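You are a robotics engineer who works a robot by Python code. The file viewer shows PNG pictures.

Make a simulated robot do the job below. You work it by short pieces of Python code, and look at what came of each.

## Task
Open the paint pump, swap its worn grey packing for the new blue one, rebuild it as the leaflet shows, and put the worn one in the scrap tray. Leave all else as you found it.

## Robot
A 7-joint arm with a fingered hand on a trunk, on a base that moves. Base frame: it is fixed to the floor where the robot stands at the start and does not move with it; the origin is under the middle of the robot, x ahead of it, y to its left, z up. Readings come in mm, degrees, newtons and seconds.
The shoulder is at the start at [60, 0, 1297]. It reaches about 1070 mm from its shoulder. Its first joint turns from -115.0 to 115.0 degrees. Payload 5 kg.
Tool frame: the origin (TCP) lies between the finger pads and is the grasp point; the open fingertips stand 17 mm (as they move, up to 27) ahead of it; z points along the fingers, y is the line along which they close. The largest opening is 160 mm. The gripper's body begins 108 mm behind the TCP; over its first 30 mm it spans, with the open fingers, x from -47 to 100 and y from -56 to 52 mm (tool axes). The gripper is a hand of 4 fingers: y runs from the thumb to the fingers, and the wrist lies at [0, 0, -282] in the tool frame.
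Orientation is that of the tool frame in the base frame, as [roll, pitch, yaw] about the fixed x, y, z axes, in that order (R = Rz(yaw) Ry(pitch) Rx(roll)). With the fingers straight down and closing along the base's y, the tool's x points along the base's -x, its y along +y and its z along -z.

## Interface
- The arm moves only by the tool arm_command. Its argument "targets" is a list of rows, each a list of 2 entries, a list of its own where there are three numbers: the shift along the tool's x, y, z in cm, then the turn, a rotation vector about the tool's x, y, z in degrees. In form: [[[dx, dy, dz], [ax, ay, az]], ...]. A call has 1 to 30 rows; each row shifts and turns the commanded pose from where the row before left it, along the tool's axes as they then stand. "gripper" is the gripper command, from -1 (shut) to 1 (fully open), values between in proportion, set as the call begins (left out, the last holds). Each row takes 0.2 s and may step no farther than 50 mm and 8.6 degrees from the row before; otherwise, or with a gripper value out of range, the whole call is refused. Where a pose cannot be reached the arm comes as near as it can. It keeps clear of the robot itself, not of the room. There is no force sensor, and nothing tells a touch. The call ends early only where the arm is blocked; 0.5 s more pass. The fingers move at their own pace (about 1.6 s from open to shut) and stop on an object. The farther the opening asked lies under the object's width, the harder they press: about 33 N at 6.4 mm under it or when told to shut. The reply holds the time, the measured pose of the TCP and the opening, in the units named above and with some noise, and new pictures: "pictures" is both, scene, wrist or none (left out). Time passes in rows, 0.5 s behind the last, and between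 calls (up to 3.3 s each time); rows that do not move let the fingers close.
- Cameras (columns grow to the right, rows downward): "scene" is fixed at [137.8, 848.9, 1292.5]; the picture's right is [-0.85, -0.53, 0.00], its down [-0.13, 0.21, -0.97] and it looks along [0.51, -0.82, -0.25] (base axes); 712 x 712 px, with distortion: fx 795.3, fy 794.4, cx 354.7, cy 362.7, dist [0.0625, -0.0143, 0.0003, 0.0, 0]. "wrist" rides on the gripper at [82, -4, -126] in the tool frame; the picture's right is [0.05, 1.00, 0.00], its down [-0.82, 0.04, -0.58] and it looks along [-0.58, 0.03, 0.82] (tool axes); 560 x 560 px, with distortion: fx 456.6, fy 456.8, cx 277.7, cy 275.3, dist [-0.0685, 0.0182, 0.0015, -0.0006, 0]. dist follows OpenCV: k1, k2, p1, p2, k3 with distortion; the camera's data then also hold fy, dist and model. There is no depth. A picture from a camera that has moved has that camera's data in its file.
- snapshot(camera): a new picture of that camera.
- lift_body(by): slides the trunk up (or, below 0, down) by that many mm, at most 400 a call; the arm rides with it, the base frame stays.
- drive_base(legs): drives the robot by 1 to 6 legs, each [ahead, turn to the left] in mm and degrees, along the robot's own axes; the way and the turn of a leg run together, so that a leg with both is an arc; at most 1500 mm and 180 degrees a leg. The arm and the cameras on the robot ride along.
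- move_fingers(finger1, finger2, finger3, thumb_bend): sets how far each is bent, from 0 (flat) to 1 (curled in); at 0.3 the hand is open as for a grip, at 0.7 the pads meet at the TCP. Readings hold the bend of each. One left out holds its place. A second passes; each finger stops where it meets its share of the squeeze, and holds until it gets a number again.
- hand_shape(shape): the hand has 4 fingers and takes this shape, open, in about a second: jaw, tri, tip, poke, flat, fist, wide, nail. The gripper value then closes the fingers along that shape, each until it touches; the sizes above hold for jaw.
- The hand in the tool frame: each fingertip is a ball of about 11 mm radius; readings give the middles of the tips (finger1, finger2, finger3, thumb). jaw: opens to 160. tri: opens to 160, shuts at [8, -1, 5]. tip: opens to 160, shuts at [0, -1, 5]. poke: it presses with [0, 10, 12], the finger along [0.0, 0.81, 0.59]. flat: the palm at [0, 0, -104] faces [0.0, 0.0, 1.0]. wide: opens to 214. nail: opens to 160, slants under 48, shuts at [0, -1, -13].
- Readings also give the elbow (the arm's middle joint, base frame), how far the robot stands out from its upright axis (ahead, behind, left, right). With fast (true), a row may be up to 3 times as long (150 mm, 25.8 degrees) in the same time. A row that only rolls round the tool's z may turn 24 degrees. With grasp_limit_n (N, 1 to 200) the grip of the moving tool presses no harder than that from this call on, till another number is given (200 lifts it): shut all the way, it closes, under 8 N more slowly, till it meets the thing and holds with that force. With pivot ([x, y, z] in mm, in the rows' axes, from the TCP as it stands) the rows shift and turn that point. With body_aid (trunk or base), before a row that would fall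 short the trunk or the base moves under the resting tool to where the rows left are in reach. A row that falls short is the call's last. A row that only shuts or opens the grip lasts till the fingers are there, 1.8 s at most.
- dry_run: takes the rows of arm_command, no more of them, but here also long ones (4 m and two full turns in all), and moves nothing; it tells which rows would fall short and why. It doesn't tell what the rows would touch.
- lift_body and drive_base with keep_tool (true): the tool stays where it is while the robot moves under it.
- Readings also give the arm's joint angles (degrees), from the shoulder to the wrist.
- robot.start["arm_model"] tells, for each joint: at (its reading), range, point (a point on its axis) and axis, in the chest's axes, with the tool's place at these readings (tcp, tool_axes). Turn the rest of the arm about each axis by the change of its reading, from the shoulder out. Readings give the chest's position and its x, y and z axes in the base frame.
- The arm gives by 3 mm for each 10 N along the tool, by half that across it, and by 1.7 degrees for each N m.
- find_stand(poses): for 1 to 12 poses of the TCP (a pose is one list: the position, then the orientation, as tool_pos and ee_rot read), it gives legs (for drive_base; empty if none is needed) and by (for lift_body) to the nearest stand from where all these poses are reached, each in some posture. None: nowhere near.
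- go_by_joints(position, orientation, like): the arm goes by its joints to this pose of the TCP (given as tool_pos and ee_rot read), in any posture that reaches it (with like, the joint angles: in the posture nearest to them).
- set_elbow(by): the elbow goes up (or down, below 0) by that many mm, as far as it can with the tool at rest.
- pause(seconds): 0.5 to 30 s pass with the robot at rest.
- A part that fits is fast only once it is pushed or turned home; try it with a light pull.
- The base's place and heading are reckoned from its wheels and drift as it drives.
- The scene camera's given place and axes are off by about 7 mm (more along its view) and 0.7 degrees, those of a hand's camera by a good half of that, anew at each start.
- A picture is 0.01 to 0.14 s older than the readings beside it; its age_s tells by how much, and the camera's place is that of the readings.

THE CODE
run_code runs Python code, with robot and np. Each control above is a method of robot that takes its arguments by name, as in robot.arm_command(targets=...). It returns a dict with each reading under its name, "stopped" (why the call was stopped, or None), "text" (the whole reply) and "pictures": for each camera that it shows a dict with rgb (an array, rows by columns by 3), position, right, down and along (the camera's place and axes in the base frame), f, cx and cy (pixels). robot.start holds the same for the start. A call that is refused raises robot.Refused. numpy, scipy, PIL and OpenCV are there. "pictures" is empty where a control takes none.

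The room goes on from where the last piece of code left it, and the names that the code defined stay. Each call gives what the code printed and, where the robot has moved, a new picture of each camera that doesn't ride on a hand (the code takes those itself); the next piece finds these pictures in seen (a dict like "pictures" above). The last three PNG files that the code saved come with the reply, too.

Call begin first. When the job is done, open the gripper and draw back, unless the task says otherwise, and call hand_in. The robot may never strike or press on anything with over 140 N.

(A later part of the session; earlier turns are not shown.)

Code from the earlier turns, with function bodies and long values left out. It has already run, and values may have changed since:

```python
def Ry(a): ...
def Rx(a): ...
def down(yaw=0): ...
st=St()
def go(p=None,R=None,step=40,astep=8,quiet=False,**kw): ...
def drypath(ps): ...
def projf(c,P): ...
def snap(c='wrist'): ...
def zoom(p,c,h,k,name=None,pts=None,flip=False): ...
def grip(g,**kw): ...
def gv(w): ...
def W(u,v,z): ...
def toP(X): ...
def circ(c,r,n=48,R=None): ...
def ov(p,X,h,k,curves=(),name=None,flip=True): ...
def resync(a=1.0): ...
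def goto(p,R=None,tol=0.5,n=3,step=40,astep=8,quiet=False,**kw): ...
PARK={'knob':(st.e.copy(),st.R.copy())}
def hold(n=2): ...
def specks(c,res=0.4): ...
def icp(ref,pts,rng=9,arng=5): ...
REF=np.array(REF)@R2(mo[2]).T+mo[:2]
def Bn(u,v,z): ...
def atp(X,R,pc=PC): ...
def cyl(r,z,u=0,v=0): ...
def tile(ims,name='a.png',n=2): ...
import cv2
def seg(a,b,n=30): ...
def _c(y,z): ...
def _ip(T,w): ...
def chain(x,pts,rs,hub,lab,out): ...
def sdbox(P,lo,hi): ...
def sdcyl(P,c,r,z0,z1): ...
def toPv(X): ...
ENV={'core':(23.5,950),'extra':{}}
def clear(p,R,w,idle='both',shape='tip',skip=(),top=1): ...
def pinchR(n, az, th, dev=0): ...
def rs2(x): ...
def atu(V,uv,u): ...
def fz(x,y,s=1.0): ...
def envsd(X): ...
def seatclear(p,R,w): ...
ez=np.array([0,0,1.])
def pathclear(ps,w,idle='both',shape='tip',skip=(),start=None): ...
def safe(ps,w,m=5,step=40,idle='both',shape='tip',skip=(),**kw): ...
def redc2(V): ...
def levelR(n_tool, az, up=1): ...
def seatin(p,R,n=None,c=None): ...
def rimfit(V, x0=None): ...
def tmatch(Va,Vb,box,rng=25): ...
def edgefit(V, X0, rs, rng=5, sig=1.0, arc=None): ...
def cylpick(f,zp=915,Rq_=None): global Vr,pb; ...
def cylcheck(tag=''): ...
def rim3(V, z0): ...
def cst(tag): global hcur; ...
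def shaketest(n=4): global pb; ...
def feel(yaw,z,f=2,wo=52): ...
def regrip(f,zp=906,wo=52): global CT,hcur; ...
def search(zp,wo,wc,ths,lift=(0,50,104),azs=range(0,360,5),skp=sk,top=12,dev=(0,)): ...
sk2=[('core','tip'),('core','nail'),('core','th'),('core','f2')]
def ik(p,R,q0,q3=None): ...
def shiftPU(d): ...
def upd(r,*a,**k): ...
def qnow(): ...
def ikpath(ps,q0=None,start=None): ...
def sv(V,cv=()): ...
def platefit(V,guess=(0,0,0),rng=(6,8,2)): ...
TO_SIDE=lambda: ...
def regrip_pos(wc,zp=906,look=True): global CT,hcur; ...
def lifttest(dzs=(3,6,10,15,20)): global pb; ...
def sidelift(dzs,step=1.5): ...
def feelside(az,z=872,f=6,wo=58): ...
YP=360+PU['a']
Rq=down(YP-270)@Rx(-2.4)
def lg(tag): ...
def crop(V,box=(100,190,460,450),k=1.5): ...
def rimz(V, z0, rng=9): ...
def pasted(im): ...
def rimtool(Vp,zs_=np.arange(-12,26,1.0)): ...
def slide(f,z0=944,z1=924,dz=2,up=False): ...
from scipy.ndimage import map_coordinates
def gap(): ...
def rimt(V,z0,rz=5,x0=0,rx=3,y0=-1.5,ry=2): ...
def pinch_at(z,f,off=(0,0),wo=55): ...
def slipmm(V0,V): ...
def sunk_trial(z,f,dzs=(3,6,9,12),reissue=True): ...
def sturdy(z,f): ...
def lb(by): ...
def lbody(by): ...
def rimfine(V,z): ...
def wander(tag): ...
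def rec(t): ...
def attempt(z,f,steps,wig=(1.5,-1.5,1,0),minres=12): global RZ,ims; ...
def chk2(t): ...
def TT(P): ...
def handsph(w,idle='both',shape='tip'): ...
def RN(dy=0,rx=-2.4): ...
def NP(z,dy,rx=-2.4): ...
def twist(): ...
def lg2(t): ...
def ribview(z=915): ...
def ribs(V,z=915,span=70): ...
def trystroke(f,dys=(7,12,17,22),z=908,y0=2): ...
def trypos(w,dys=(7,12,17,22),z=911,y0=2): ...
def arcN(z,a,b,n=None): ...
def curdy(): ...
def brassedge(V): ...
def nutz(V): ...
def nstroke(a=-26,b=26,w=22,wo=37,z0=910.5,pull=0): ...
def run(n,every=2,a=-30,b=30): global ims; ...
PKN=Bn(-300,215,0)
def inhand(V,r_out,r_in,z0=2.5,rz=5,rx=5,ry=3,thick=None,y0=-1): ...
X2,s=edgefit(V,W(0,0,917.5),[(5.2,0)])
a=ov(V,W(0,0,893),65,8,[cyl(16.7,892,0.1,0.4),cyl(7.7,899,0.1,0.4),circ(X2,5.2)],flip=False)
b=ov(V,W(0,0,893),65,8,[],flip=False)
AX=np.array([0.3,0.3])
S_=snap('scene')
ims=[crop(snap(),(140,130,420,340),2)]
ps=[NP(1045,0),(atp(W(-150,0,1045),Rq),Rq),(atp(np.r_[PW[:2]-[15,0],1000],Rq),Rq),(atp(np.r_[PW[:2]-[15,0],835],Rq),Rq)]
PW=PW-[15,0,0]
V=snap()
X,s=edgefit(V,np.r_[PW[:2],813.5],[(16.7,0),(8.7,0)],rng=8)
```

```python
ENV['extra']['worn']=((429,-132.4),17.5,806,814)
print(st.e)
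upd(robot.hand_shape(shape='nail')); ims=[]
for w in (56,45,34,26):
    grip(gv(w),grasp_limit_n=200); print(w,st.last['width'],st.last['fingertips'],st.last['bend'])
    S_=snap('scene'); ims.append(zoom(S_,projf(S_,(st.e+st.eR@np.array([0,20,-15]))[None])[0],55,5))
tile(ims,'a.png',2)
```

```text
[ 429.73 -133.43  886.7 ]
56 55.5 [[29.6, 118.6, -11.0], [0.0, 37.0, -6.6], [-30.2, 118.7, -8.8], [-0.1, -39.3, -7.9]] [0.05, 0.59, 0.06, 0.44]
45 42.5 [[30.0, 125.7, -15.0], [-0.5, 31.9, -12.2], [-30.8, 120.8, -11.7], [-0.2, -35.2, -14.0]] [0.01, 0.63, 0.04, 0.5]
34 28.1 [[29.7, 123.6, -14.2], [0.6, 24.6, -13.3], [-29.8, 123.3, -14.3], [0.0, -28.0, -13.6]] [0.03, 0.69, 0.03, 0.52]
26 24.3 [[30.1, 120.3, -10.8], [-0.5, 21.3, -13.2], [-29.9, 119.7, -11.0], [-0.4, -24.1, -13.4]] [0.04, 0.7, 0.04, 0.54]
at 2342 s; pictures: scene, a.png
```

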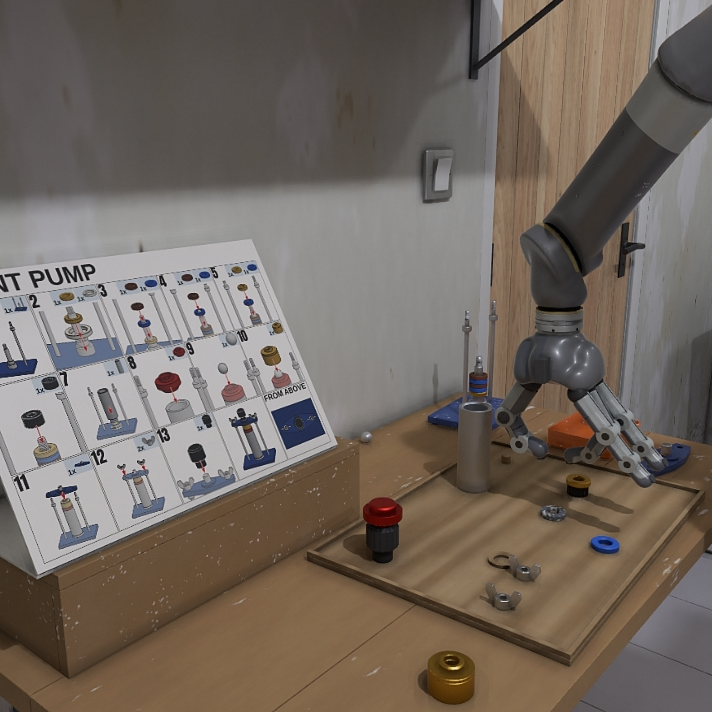

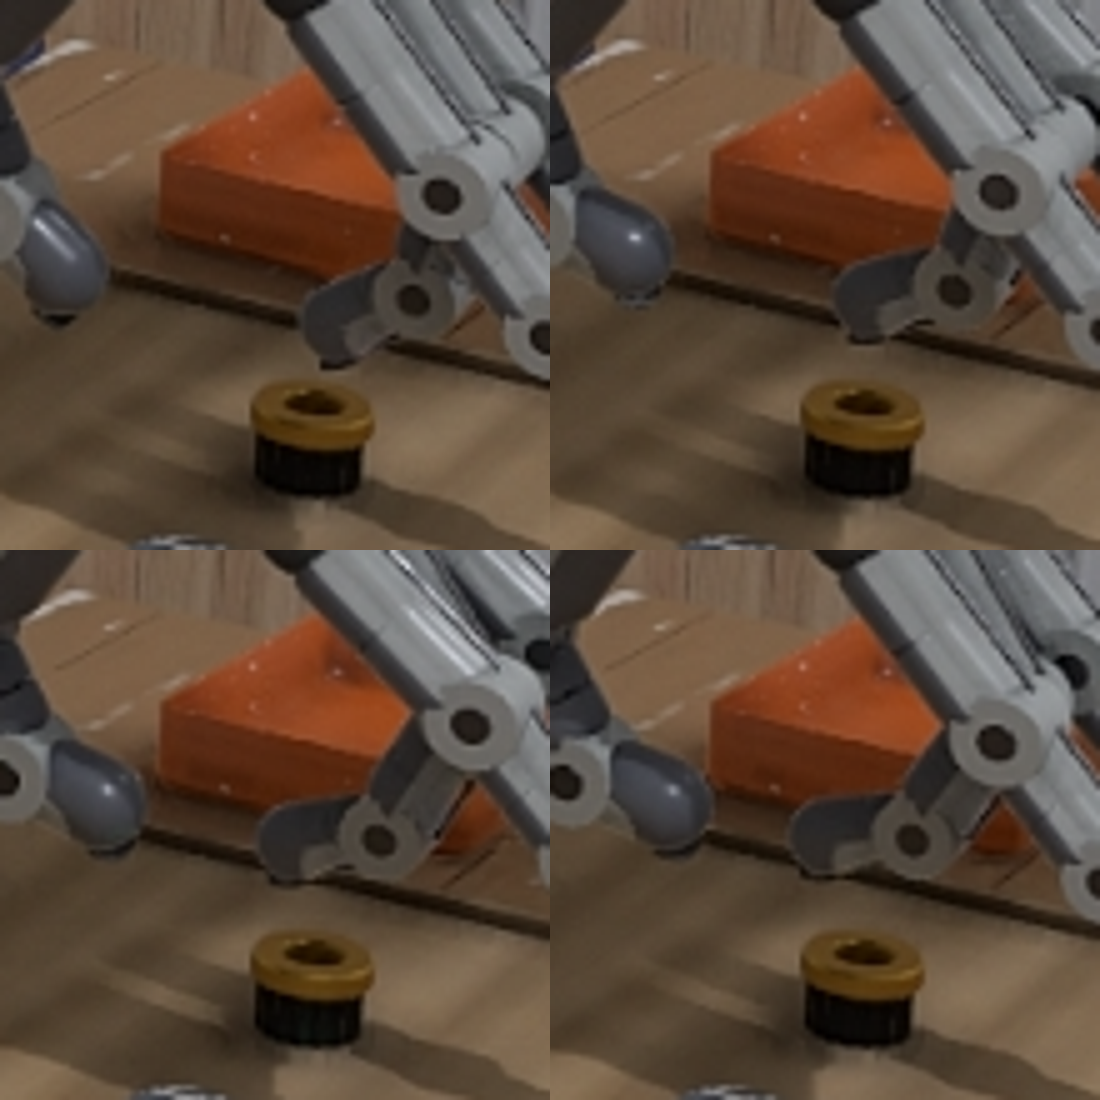

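```python
PCN=np.array([0,-0.8,0.])
def nailpick(X,yaw,wo=44,f=5,floor=806,w=None):
    global ims
    R=down(yaw); P=lambda z: atp(np.r_[X[:2],z],R,PCN)
    grip(gv(wo),grasp_limit_n=200); goto(P(floor+14),R,quiet=True)
    for z in (floor+5,floor+2.5,floor+0.5,floor-1,floor-2.5):
        go(P(z),R,quiet=True); lg2('z%.1f'%z)
        if (st.e-st.p)[2]>1.2: break
    print(st.e,st.last['fingertips']); ims.append(crop(snap(),(140,170,420,380),2))
    if w is None: grip(-1,grasp_limit_n=f)
    else: grip(gv(w),grasp_limit_n=200)
    lg2('shut'); print(st.last['fingertips']); ims.append(crop(snap(),(140,170,420,380),2))
    go(st.p+ez*10,R,step=5,quiet=True); lg2('up'); print(st.last['fingertips']); ims.append(crop(snap(),(140,170,420,380),2))
    S_=snap('scene'); ims.append(zoom(S_,projf(S_,st.e[None])[0],35,6))
ims=[]; nailpick(np.array([429.2,-132.5]),YP-270)
tile(ims,'a.png',2)
```

```text
z811.0   t2345.9 w42.7 g45.9 c-0.4 e-p [ 0.4  1.  -1. ] twist 0.43
z808.5   t2346.4 w42.7 g45.9 c-0.4 e-p [ 0.7  0.4 -0.8] twist 0.39
z806.5   t2346.9 w42.7 g45.9 c-0.4 e-p [ 1.1  0.2 -0.6] twist 0.37
z805.0   t2347.6 w42.5 g44.7 c-1.0 e-p [ 1.3  0.4 -1.6] twist 0.32
[ 427.91 -133.75  806.57] [[29.7, 122.4, -12.2], [-0.1, 31.3, -12.2], [-30.0, 120.5, -11.5], [-0.7, -35.4, -13.9]]
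shut     t2348.3 w32.2 g31.1 c-0.6 e-p [ 1.4  0.5 -1.6] twist 0.32
[[30.3, 121.5, -12.6], [0.4, 25.0, -12.8], [-29.8, 124.9, -15.5], [-0.1, -28.1, -14.1]]
up       t2349.2 w25.0 g26.5 c-1.4 e-p [ 1.3  0.9 -0.9] twist 0.36
[[29.6, 111.5, -4.3], [0.1, 21.8, -11.6], [-29.4, 112.2, -5.8], [0.1, -26.7, -13.9]]
at 2349 s; pictures: scene, a.png
```

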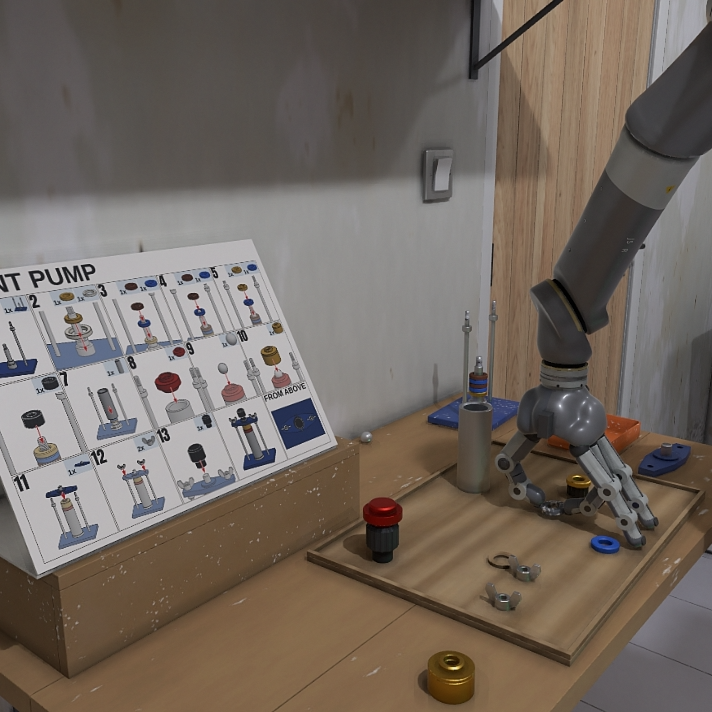

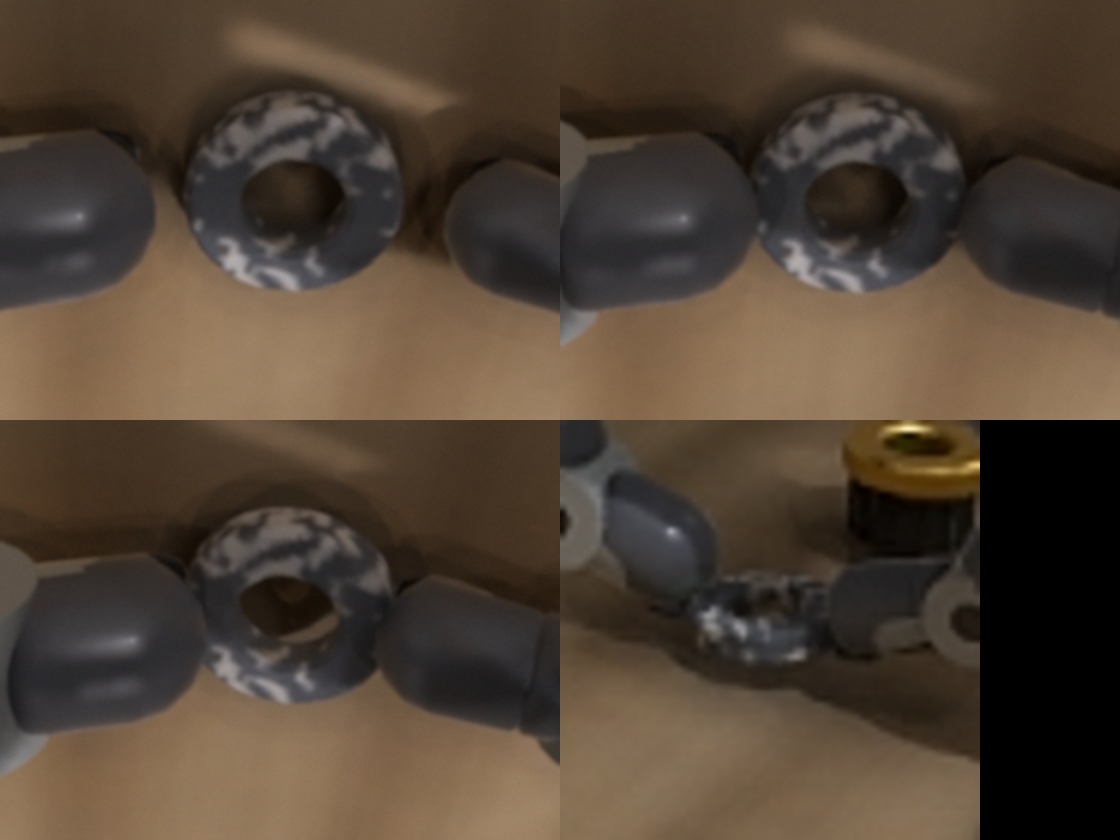

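```python
from scipy.optimize import minimize
def ringpose(V,x0,ro=17.0,ri=8.7,th=7.8):
    # centre of the top face (tool frame) and tilt, from far outer edge, near bottom edge and hole edges
    g=cv2.GaussianBlur(V['rgb'].astype(np.float32),(0,0),0.9)
    A=lambda a,b:np.radians(np.arange(a,b+.1,6))
    sets=[(ro,0,A(125,235)),(ro,th,A(-50,50)),(ri,0,A(-70,70)),(ri,th,A(120,240))]
    def P(x,r,dz,a): return (x[:3]+np.c_[r*np.cos(a),r*np.sin(a),np.full(len(a),dz)]@(Rx(x[3])@Ry(x[4])).T)
    def samp(Pt): q=projf(V,st.e+Pt@st.eR.T); return np.stack([map_coordinates(g[...,c],[q[:,1],q[:,0]],order=1) for c in range(3)],1)
    def f(x): return -sum(np.minimum(np.linalg.norm(samp(P(x,r-.6,dz,a))-samp(P(x,r+.6,dz,a)),axis=1),30).mean() for r,dz,a in sets)
    best=None; rs=np.random.RandomState(0)
    c=[np.array(x0,float)+rs.randn(5)*[1.5,1,2,4,6] for _ in range(300)]; c.sort(key=f)
    for x in c[:5]:
        r=minimize(f,x,method='Nelder-Mead',options=dict(maxfev=400,initial_simplex=np.vstack([x,x+np.diag([.7,.7,1,3,3])])))
        if best is None or r.fun<best.fun: best=r
    x=best.x; cv=[st.e+P(x,r,dz,a)@st.eR.T for r,dz,a in sets]
    return x,-best.fun,cv
go(st.p+ez*15,st.R,step=5,quiet=True); V=snap(); x,s,cv=ringpose(V,[0,-1,-5,0,0]); print(np.round(x,1),s); lg2('hang')
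a=ov(V,st.e,70,5,cv,flip=False)
go(st.p-ez*21.5,st.R,step=5,quiet=True); lg2('down'); grip(gv(44),grasp_limit_n=200); go(st.p+ez*70,st.R,quiet=True); V=snap()
X,s=edgefit(V,PARK['worn'],[(17,0),(8.7,0)],rng=8); print(X,s); PARK['worn']=X.copy(); b=ov(V,X,70,5,[circ(X,17),circ(X,8.7)],flip=False)
tile([a,b],'a.png',2)
NB=np.array([347,-81.3,813.8])
ps=[(np.r_[400,-110,910],down(120)),(atp(np.r_[NB[:2],880],down(175),PCN),down(175))]
print(pathclear(ps,44,shape='nail')); print(drypath(ps+[(atp(np.r_[NB[:2],805],down(175),PCN),down(175))])); ikpath(ps+[(atp(np.r_[NB[:2],805],down(175),PCN),down(175))])
```

```text
[-3.7 -2.2 -2.3 -7.7 -0.2] 110.51347351074219
hang     t2350.3 w23.7 g24.1 c-1.9 e-p [ 2.3  0.9 -0.5] twist 0.37
down     t2351.8 w23.7 g24.1 c-1.9 e-p [ 2.5 -0.1 -5.6] twist 0.25
[ 428.83 -135.48  813.5 ] 10.482859
[(23.1, 'cyl', 'th_hub'), (58.0, 'pnut', 'idle+30_tip')]
every row is in reach

True
[-83.  35. -60. 134.  41.  45. 115.] err 0.0 q7 115.0 134.0
[-92.  39. -60. 140.  54.  43.  57.] err 0.0 q7 57.0 115.0
[-95.  62. -60. 138.  76.  58.  37.] err 0.0 q7 37.0 57.0
at 2354 s; pictures: scene, a.png
```

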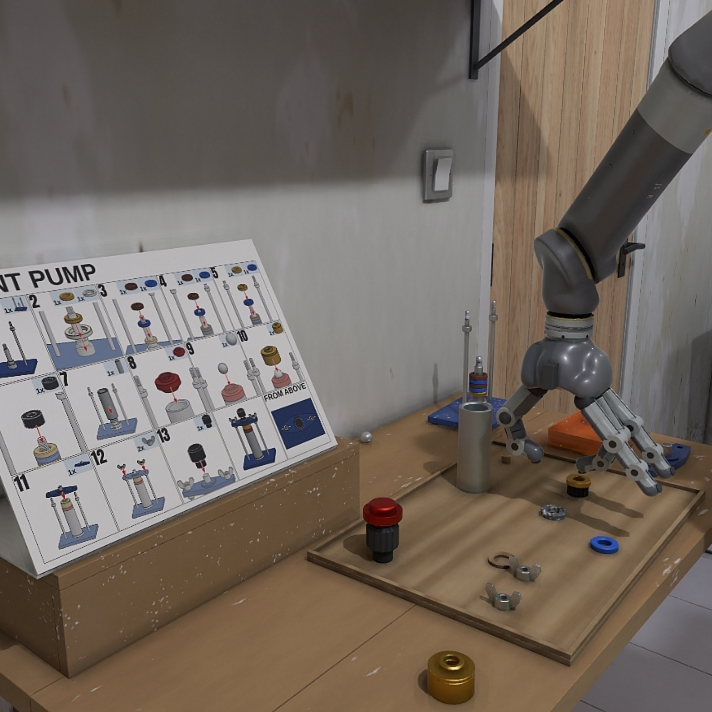

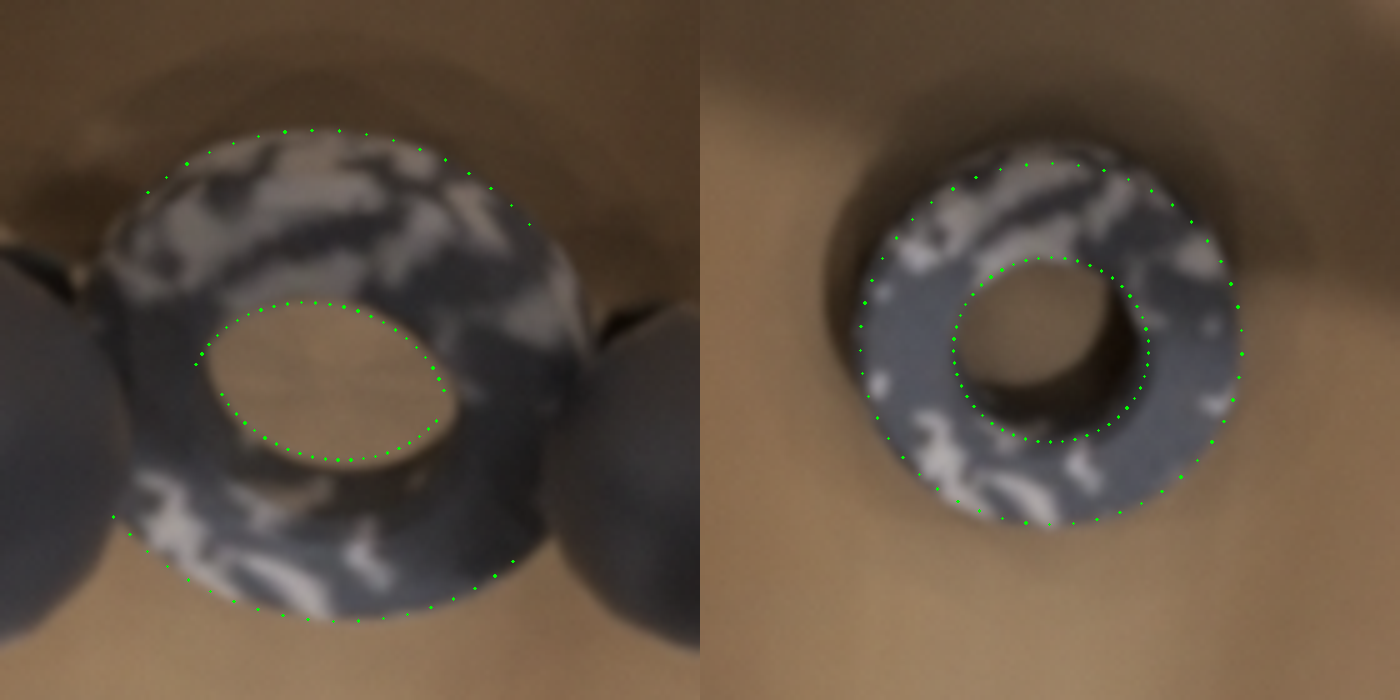

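```python
ENV['extra']['worn']=((428.8,-135.5),17.5,806,814)
safe(ps,44,m=8,shape='nail'); resync(1.0); goto(*ps[-1]); V=snap()
X,s=edgefit(V,NB,[(17.2,0),(8.7,0)],rng=8); print(X,s)
a=ov(V,X,60,5,[circ(X,17.2),circ(X,8.7)],flip=False)
goto(atp(np.r_[X[:2],835],down(175),PCN),down(175)); V=snap(); X,s=edgefit(V,X,[(17.2,0),(8.7,0)],rng=4); print(X,s); NB=X.copy()
b=ov(V,X,70,5,[],flip=False); tile([a,b],'a.png',2)
```

```text
[(23.1, 'cyl', 'th_hub'), (58.0, 'pnut', 'idle+30_tip')]
every row is in reach

t 2356.9 est [345.73 -83.37 881.65] err [-1.2  -1.27  1.65] [ 0.29 -0.22  0.31] w 46.5 q [-75.0, 27.0, -39.6, 140.7, 38.3, 28.0, 76.9] elbz 1511.1 
goto [346.93 -82.1  880.  ] e [-0.12 -0.23  0.23] rot [ 0.23 -0.15  0.06] q [-74.8, 27.4, -39.4, 140.4, 38.5, 28.1, 77.0] w 46.5
[347.3 -80.7 813.8] 13.922148
goto [347.23 -81.5  835.  ] e [-0.48 -0.29 -0.37] rot [ 0.09 -0.05 -0.04] q [-64.9, 33.4, -28.2, 139.4, 51.3, 21.1, 68.7] w 46.5
[347.2 -79.9 813.8] 14.24924
at 2361 s; pictures: scene, a.png
```

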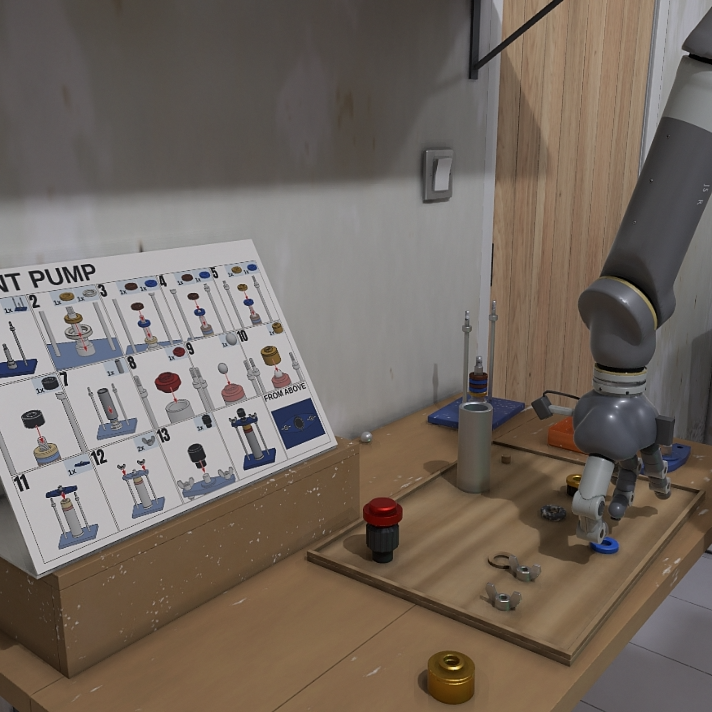

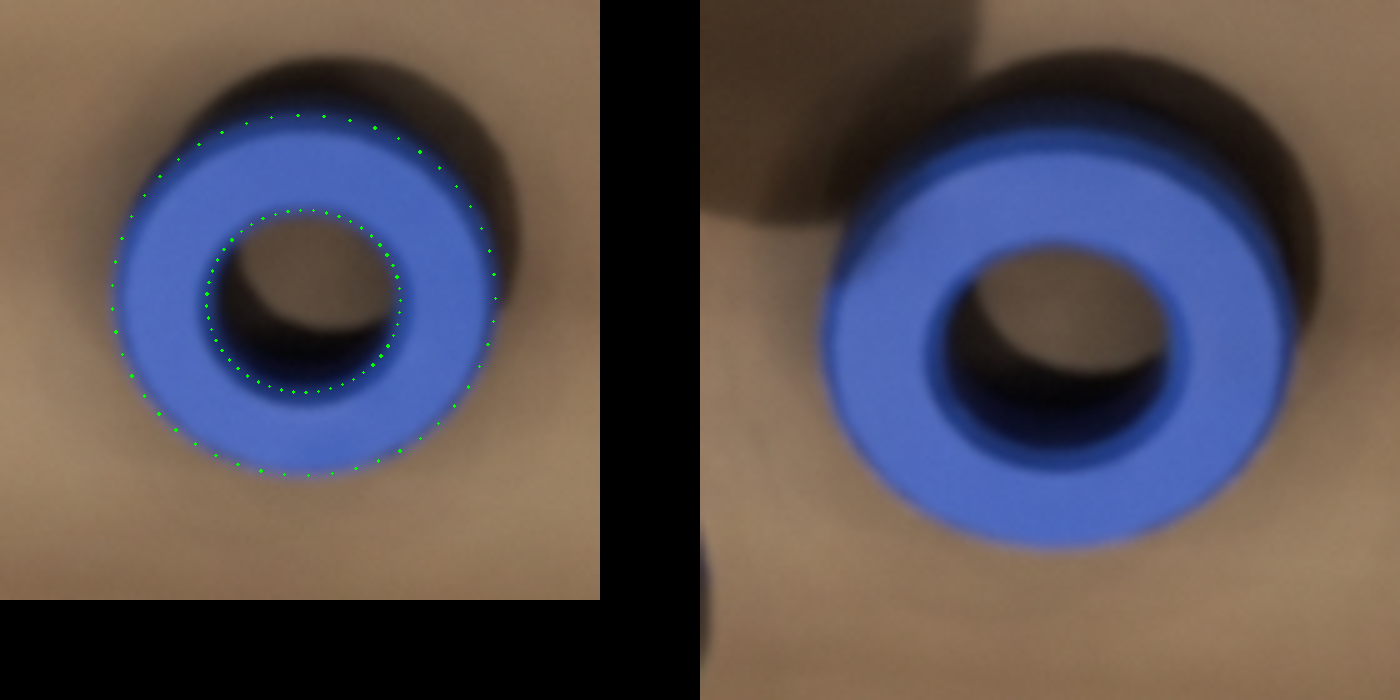

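```python
R175=down(175); X=np.array([347.3,-80.3]); P=lambda z: atp(np.r_[X,z],R175,PCN); ims=[]
goto(P(816),R175,quiet=True)
for z in (810,807.5,805.5,804.5):
    go(P(z),R175,quiet=True); lg2('z%.1f'%z)
    if (st.e-st.p)[2]>1.4: break
print(st.e); ims.append(crop(snap(),(140,170,420,380),2))
grip(-1,grasp_limit_n=5); hold(4); lg2('shut'); print(st.last['fingertips']); ims.append(crop(snap(),(140,170,420,380),2))
go(st.p+ez*10,R175,step=5,quiet=True); lg2('up'); go(st.p+ez*20,R175,step=7,quiet=True); lg2('up'); print(st.last['fingertips'])
V=snap(); x,s,cv=ringpose(V,[0,-1,-5,0,0]); print(np.round(x,1),s); ims.append(ov(V,st.e,70,4,cv,flip=False))
S_=snap('scene'); ims.append(zoom(S_,projf(S_,st.e[None])[0],35,6)); tile(ims,'a.png',2)
```

```text
z810.0   t2363.0 w46.5 g45.2 c-0.7 e-p [ 0.2 -0.1  0.7] twist -0.05
z807.5   t2363.7 w46.5 g44.3 c-0.2 e-p [1.1 0.4 0.1] twist 0.00
z805.5   t2364.4 w39.7 g41.8 c-0.9 e-p [-0.1  0.5 -0.4] twist 0.13
z804.5   t2365.1 w42.6 g44.4 c-0.9 e-p [-0.4  0.  -1.2] twist 0.09
[346.86 -81.07 805.69]
shut     t2367.1 w29.2 g30.4 c-1.5 e-p [ 0.3  2.1 -1.8] twist -0.05
[[29.5, 118.4, -8.8], [0.9, 23.7, -13.7], [-29.9, 118.1, -8.4], [0.0, -28.7, -14.7]]
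up       t2368.0 w26.0 g27.6 c-2.3 e-p [ 1.1  0.8 -0.1] twist -0.02
up       t2369.0 w25.8 g27.6 c-2.3 e-p [ 0.9 -0.5 -0.9] twist -0.03
[[30.2, 100.5, 0.9], [0.4, 21.5, -11.3], [-30.8, 101.2, 1.9], [-0.4, -28.1, -14.1]]
[-1.1 -2.2 -6.  -1.4 -2.3] 120.0
at 2369 s; pictures: scene, a.png
```

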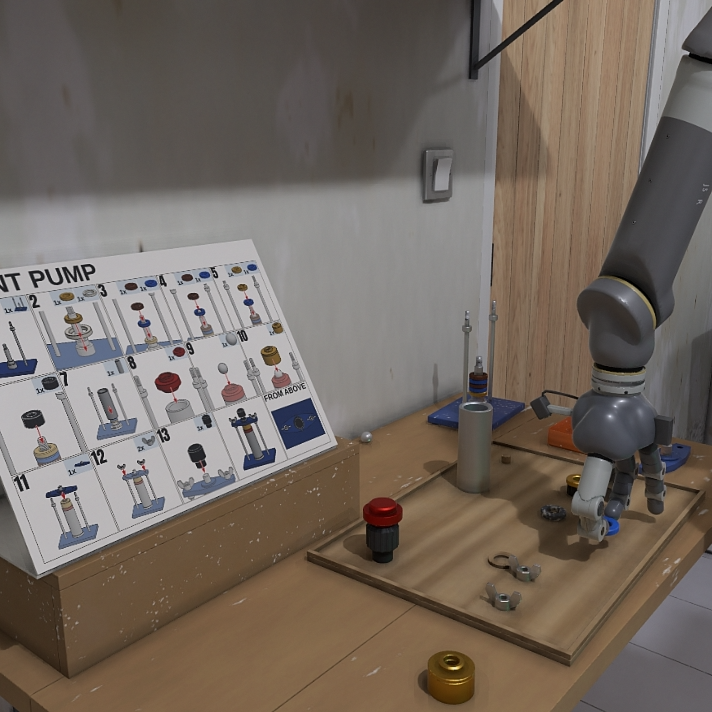

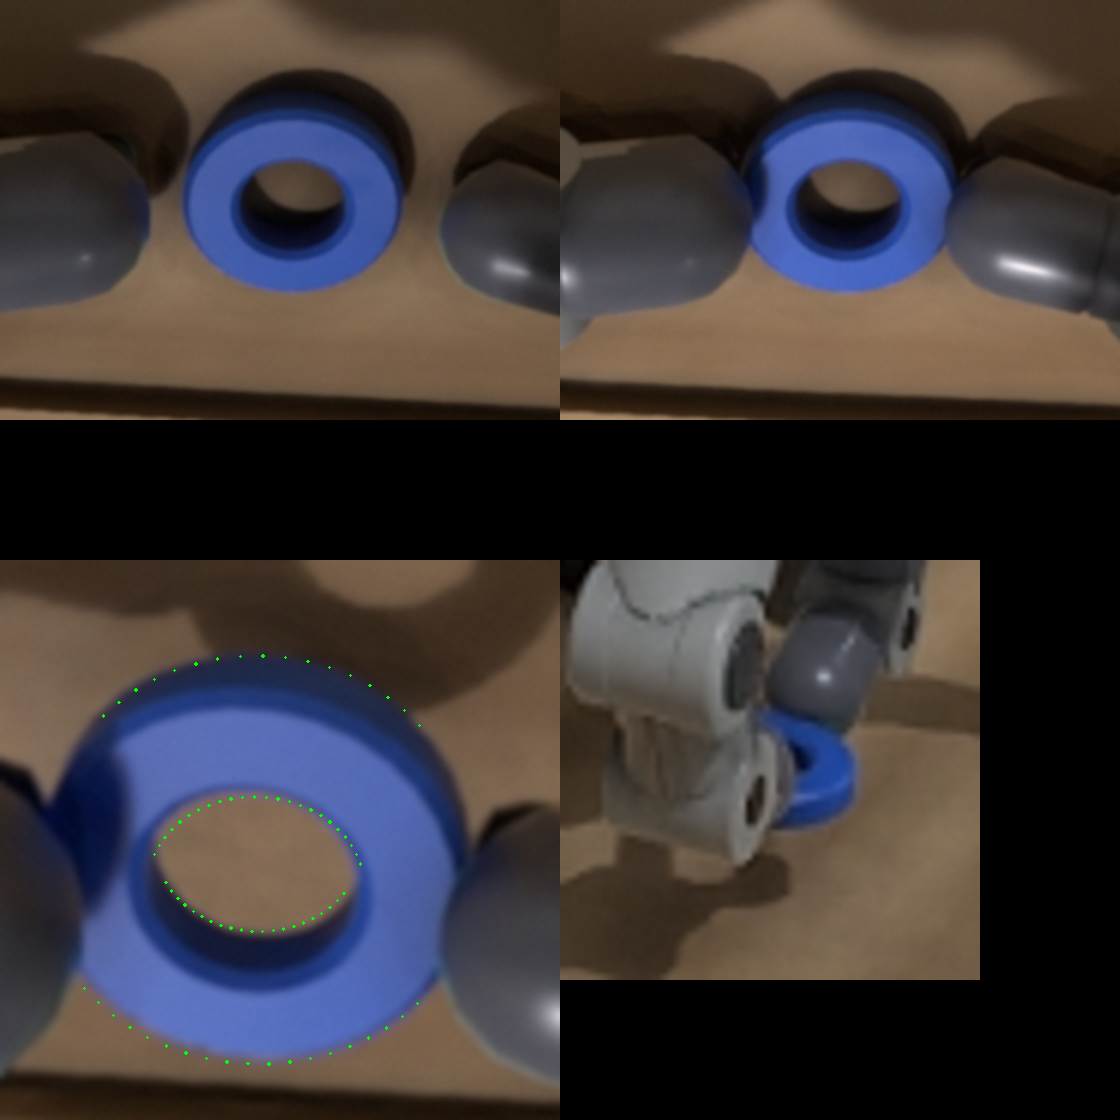

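```python
del ENV['extra']['newring']
R87=down(YP-270); cr=np.array([-0.8,-2.2,1.8])  # ring bottom centre in the tool frame
B=PARK['brass']
ps=[(st.p+ez*20,R175),(np.r_[385,-150,858],down(130)),(atp(np.r_[B[:2],850],R87,cr),R87)]
safe(ps,28,m=5,shape='nail',step=14); resync(1.0); goto(*ps[-1]); lg2('over'); V=snap()
x,s,cv=ringpose(V,[-1,-2,-6,-1,-2]); print(np.round(x,1),s); a=ov(V,st.e,80,6,cv+[circ(B,16.6)],flip=False,name='a.png')
```

```text
[(13.9, 'tray', 'idle-30_tip'), (33.9, 'tray', 'idle-30_tip'), (23.1, 'pnut', 'th_nail')]
every row is in reach

t 2372.3 est [ 420.48 -219.7   851.25] err [ 1.52  0.4  -0.55] [0.04 0.09 0.01] w 25.8 q [-61.1, 43.8, -52.9, 135.4, 58.2, 42.2, 117.9] elbz 1442.5 
goto [ 418.96 -220.1   851.8 ] e [0.36 0.48 0.19] rot [-0.06  0.1   0.2 ] q [-61.3, 43.6, -53.0, 135.6, 58.1, 42.0, 117.9] w 25.8
over     t2373.4 w25.8 g27.6 c-2.3 e-p [-0.5 -0.3 -0.2] twist 0.20
[-0.9 -1.8 -5.5 -3.4 -3.4] 120.0
at 2373 s; pictures: scene, a.png
```

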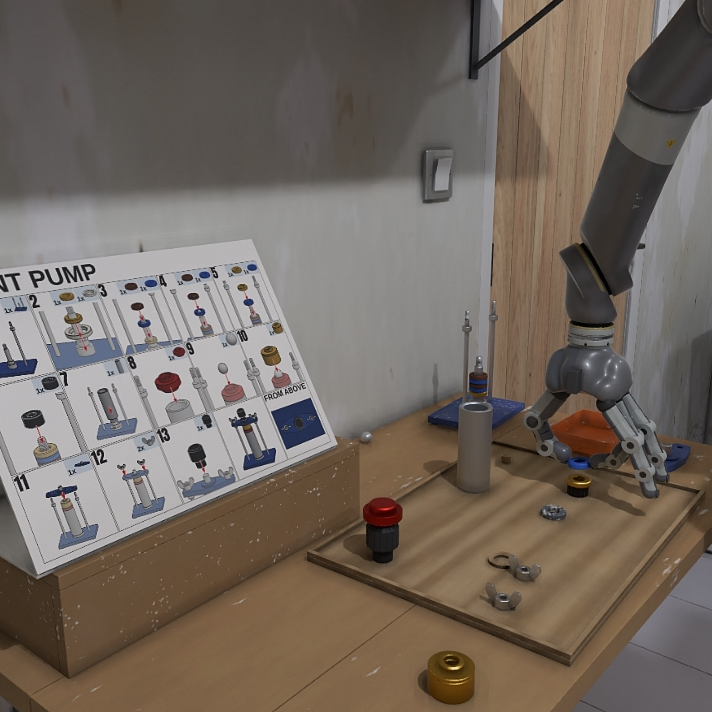

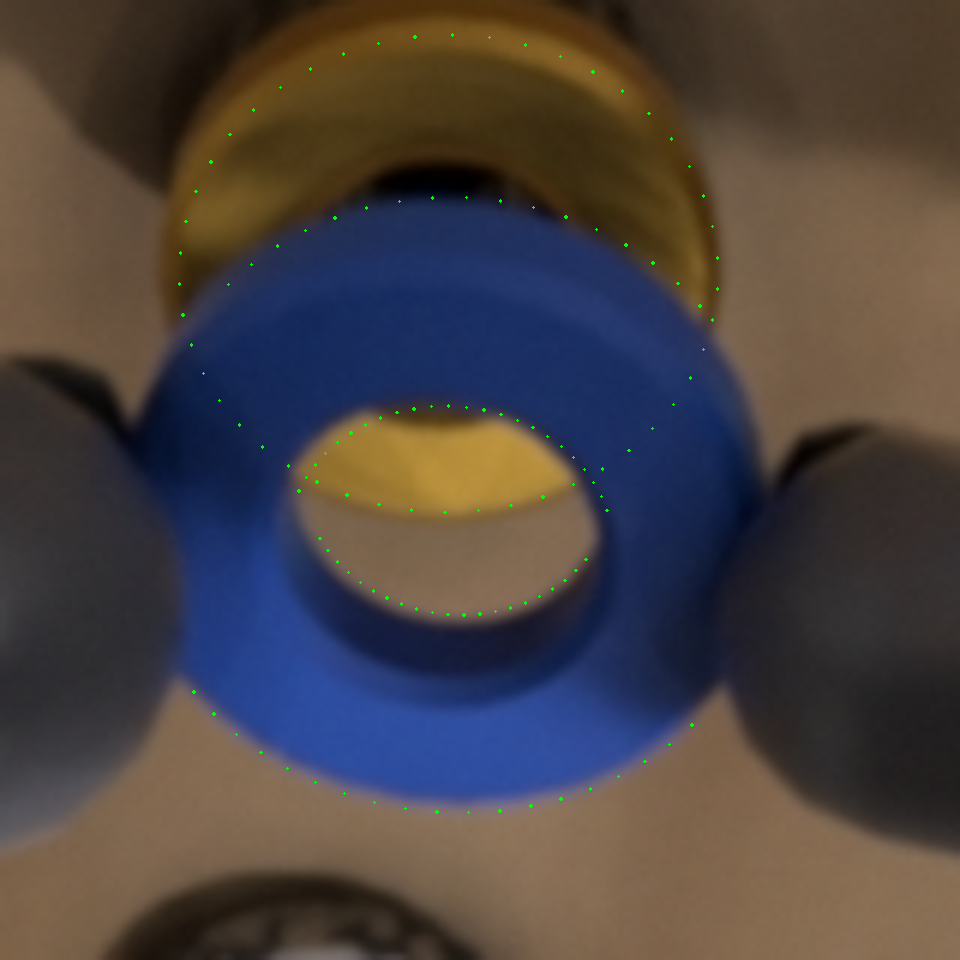

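```python
ims=[]; Bt=np.array([421.5,-219.8])
for z in (836,832,830,828.5):
    go(atp(np.r_[Bt,z],R87,cr),R87,quiet=True); lg2('z%.1f'%z)
    if (st.e-st.p)[2]>1.2: break
grip(gv(44),grasp_limit_n=200); ims.append(crop(snap(),(140,170,420,380),2))
go(st.p+ez*50,R87,quiet=True); upd(robot.hand_shape(shape='tip')); grip(gv(46))
goto(atp(np.r_[Bt,862],Rq),Rq); V=snap(); X,s=edgefit(V,np.r_[Bt,836.8],[(17.2,0),(8.7,0)],rng=6); print(X,s); NB=X.copy()
ims.append(ov(V,X,70,4,[circ(X,17.2),circ(X,8.7)],flip=False)); tile(ims,'a.png',2)
```

```text
z836.0   t2374.0 w25.8 g27.6 c-2.3 e-p [-0.4  0.2 -1.1] twist 0.24
z832.0   t2374.6 w25.8 g27.6 c-2.3 e-p [-0.7  0.5 -0.7] twist 0.23
z830.0   t2375.0 w26.0 g27.6 c-2.3 e-p [-1.3 -0.7 -2. ] twist 0.24
trunk z 1179.3 -> 1177.8
goto [ 420.5  -219.75  866.85] e [-0.17  0.49  0.26] rot [ 0.16 -0.07  0.26] q [-62.9, 43.2, -56.1, 133.9, 50.6, 47.0, 121.5] w 45.0
[ 420.3 -219.4  836.8] 13.451397
at 2382 s; pictures: scene, a.png
```

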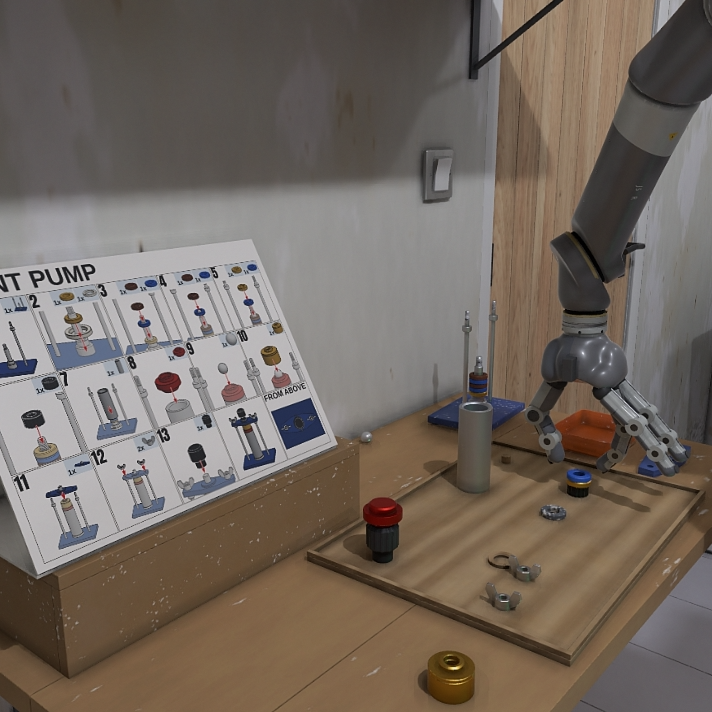

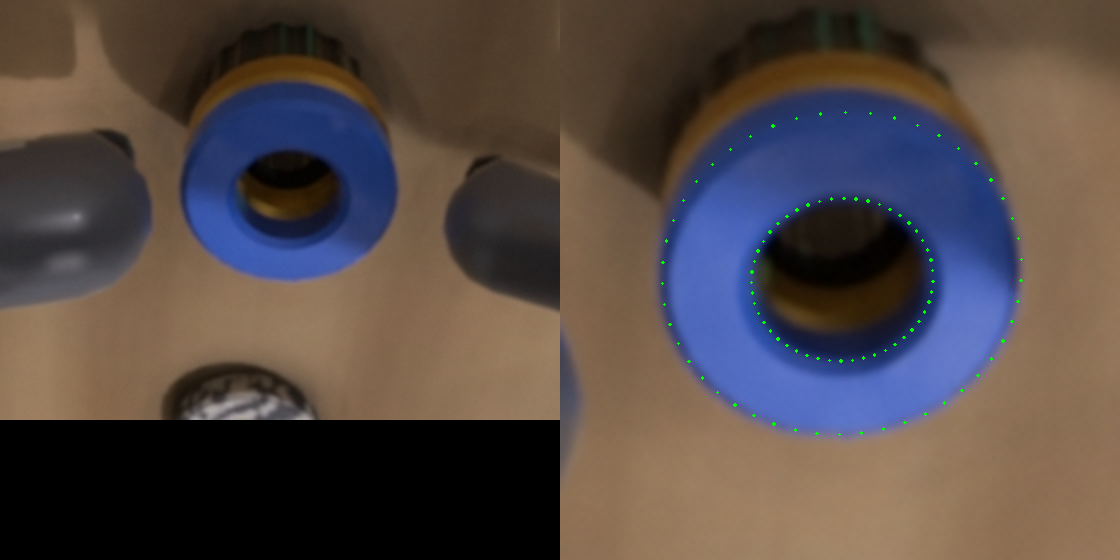

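```python
tg=np.array([420.5,-219.6]); goto(atp(np.r_[tg,834.3],Rq),Rq); lg2('open')
grip(gv(27.5),grasp_limit_n=200); lg2('pinch'); ims=[crop(snap(),(140,130,420,340),2)]
go(st.p+ez*8,Rq,step=4,quiet=True); lg2('up'); go(st.p+ez*30,Rq,step=10,quiet=True); lg2('up')
V=snap(); x,s,cv=ringpose(V,[0,-1,2.5,2.4,0],ro=17.1,ri=8.5); print(np.round(x,1),s); ims.append(ov(V,st.e,70,4,cv,flip=False))
S_=snap('scene'); ims.append(zoom(S_,projf(S_,(st.e-ez*20)[None])[0],35,6)); tile(ims,'a.png',2)
```

```text
goto [ 419.5  -219.55  839.15] e [ 0.46 -0.13 -0.73] rot [ 0.14 -0.1   0.23] q [-59.5, 46.3, -51.6, 133.5, 56.9, 44.5, 117.9] w 45.2
open     t2384.0 w45.2 g46.9 c-1.1 e-p [ 0.1 -0.5  0.7] twist 0.23
pinch    t2385.3 w30.0 g27.1 c-1.3 e-p [-0.2 -1.1  0.3] twist 0.21
up       t2386.2 w29.4 g27.5 c-1.1 e-p [-0.7 -0.2  0.5] twist 0.20
up       t2387.3 w29.4 g29.0 c-0.3 e-p [-0.2  0.2  1.3] twist 0.24
[-1.2 -0.5  1.2  2.5 -3.8] 120.0
at 2387 s; pictures: scene, a.png
```

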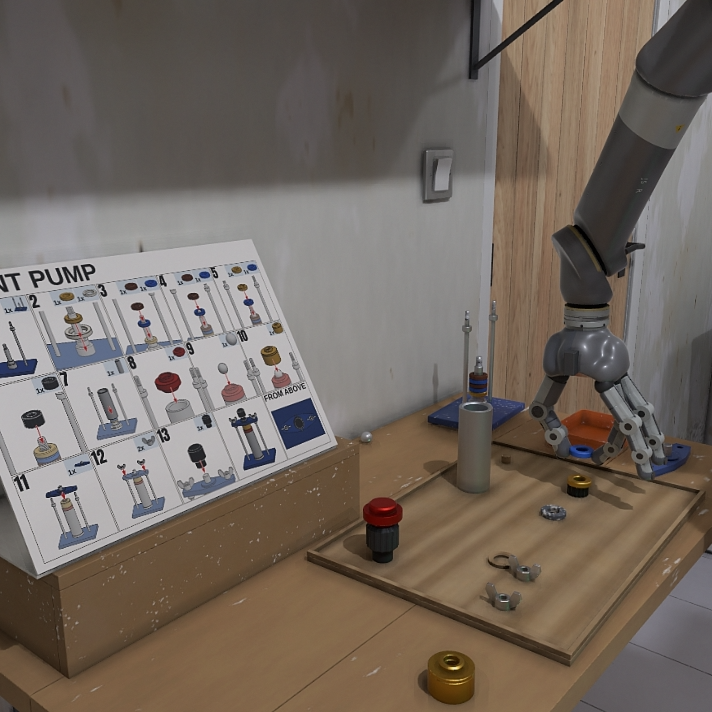

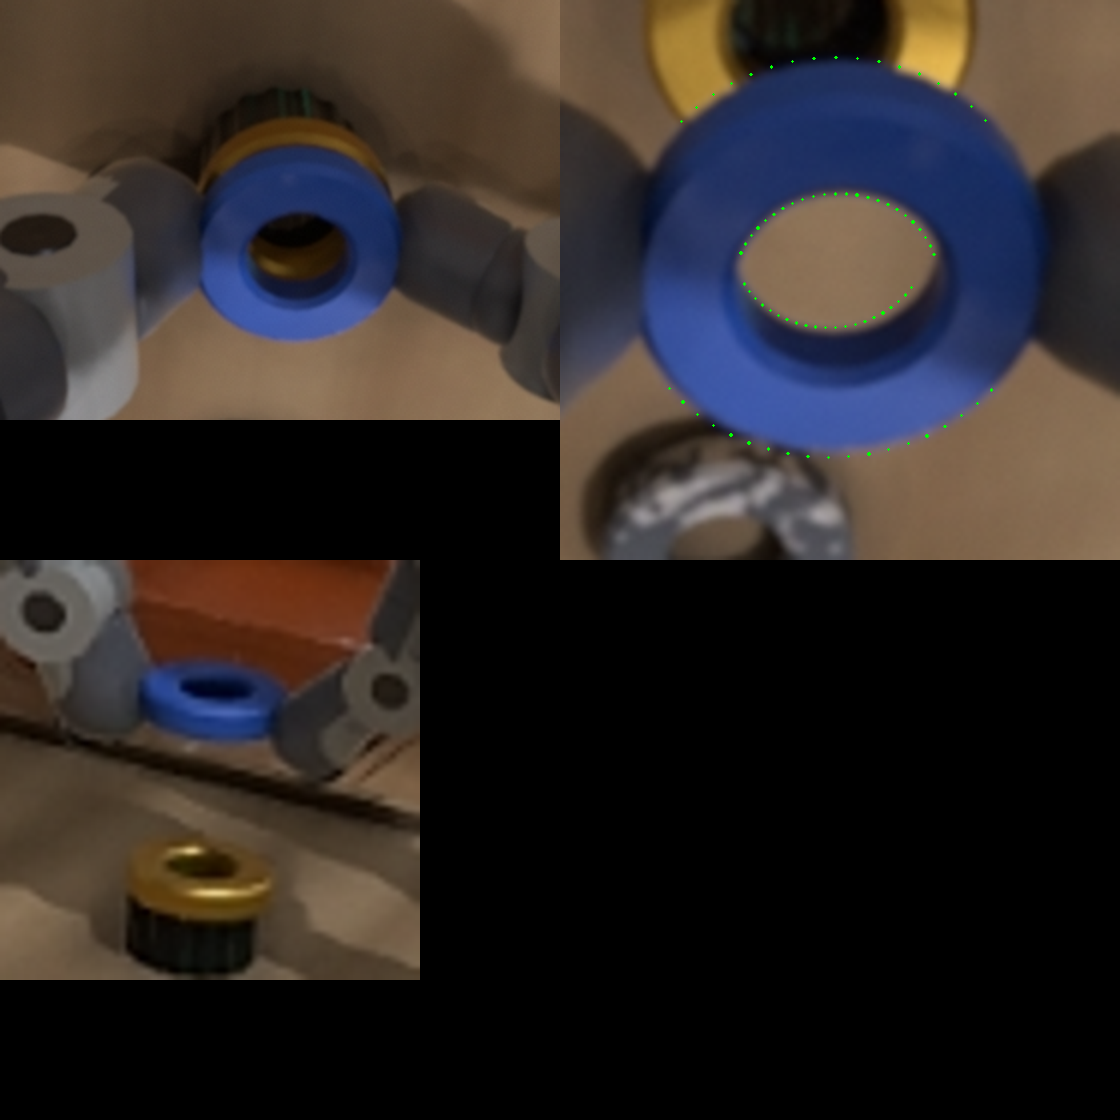

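```python
cb=np.array([-0.7,-0.7,4.8])
def NPc(z,dy,c): R=RN(dy); return atp(W(AX[0],AX[1],z),R,c),R
ps=[(atp(np.r_[tg,1000],Rq),Rq),(atp(W(-150,0,1045),Rq),Rq),NP(1045,0),NPc(965,20,cb),NPc(928,20,cb)]
safe(ps,29,m=4,step=20,skip=sk2); resync(1.0); goto(*ps[-1]); lg2('hover'); V=snap(); print(icp(REF,specks(V),4,3))
x,s,cv=ringpose(V,[-1,-0.5,1.5,2.4,-2],ro=17.1,ri=8.5); print(np.round(x,1),s, toP(st.e+st.eR@(x[:3]+[0,0,4])))
ov(V,st.e,70,8,cv+[cyl(5.2,917.5,0.3,0.5)],flip=False,name='a.png')
```

```text
[(29.4, 'pnut', 'th_nail'), (107.5, 'cyl', 'th_nail'), (27.9, 'wall', 'th_hub'), (27.7, 'wall', 'th_hub'), (20.4, 'rodR', 'idle+30')]
every row is in reach

t 2395.6 est [ 685.89 -479.39  934.  ] err [ 0.36 -0.31  1.18] [-0.16 -0.23  0.14] w 29.4 q [-14.3, 60.2, -48.3, 72.5, 20.2, 79.6, 97.5] elbz 1349.0 
goto [ 685.53 -479.08  932.83] e [-0.73 -0.71  0.14] rot [-0.17 -0.22  0.1 ] q [-14.3, 60.2, -48.3, 72.7, 20.3, 79.4, 97.5] w 29.4
hover    t2397.1 w29.4 g29.0 c-0.3 e-p [ 0.5  0.9 -0.1] twist 0.10
(array([-1.27,  0.37, -0.05]), 13)
[-1.2 -0.3  1.2  3.8 -4.8] 118.9554214477539 [ -0.95  -0.17 927.74]
at 2397 s; pictures: scene, a.png
```

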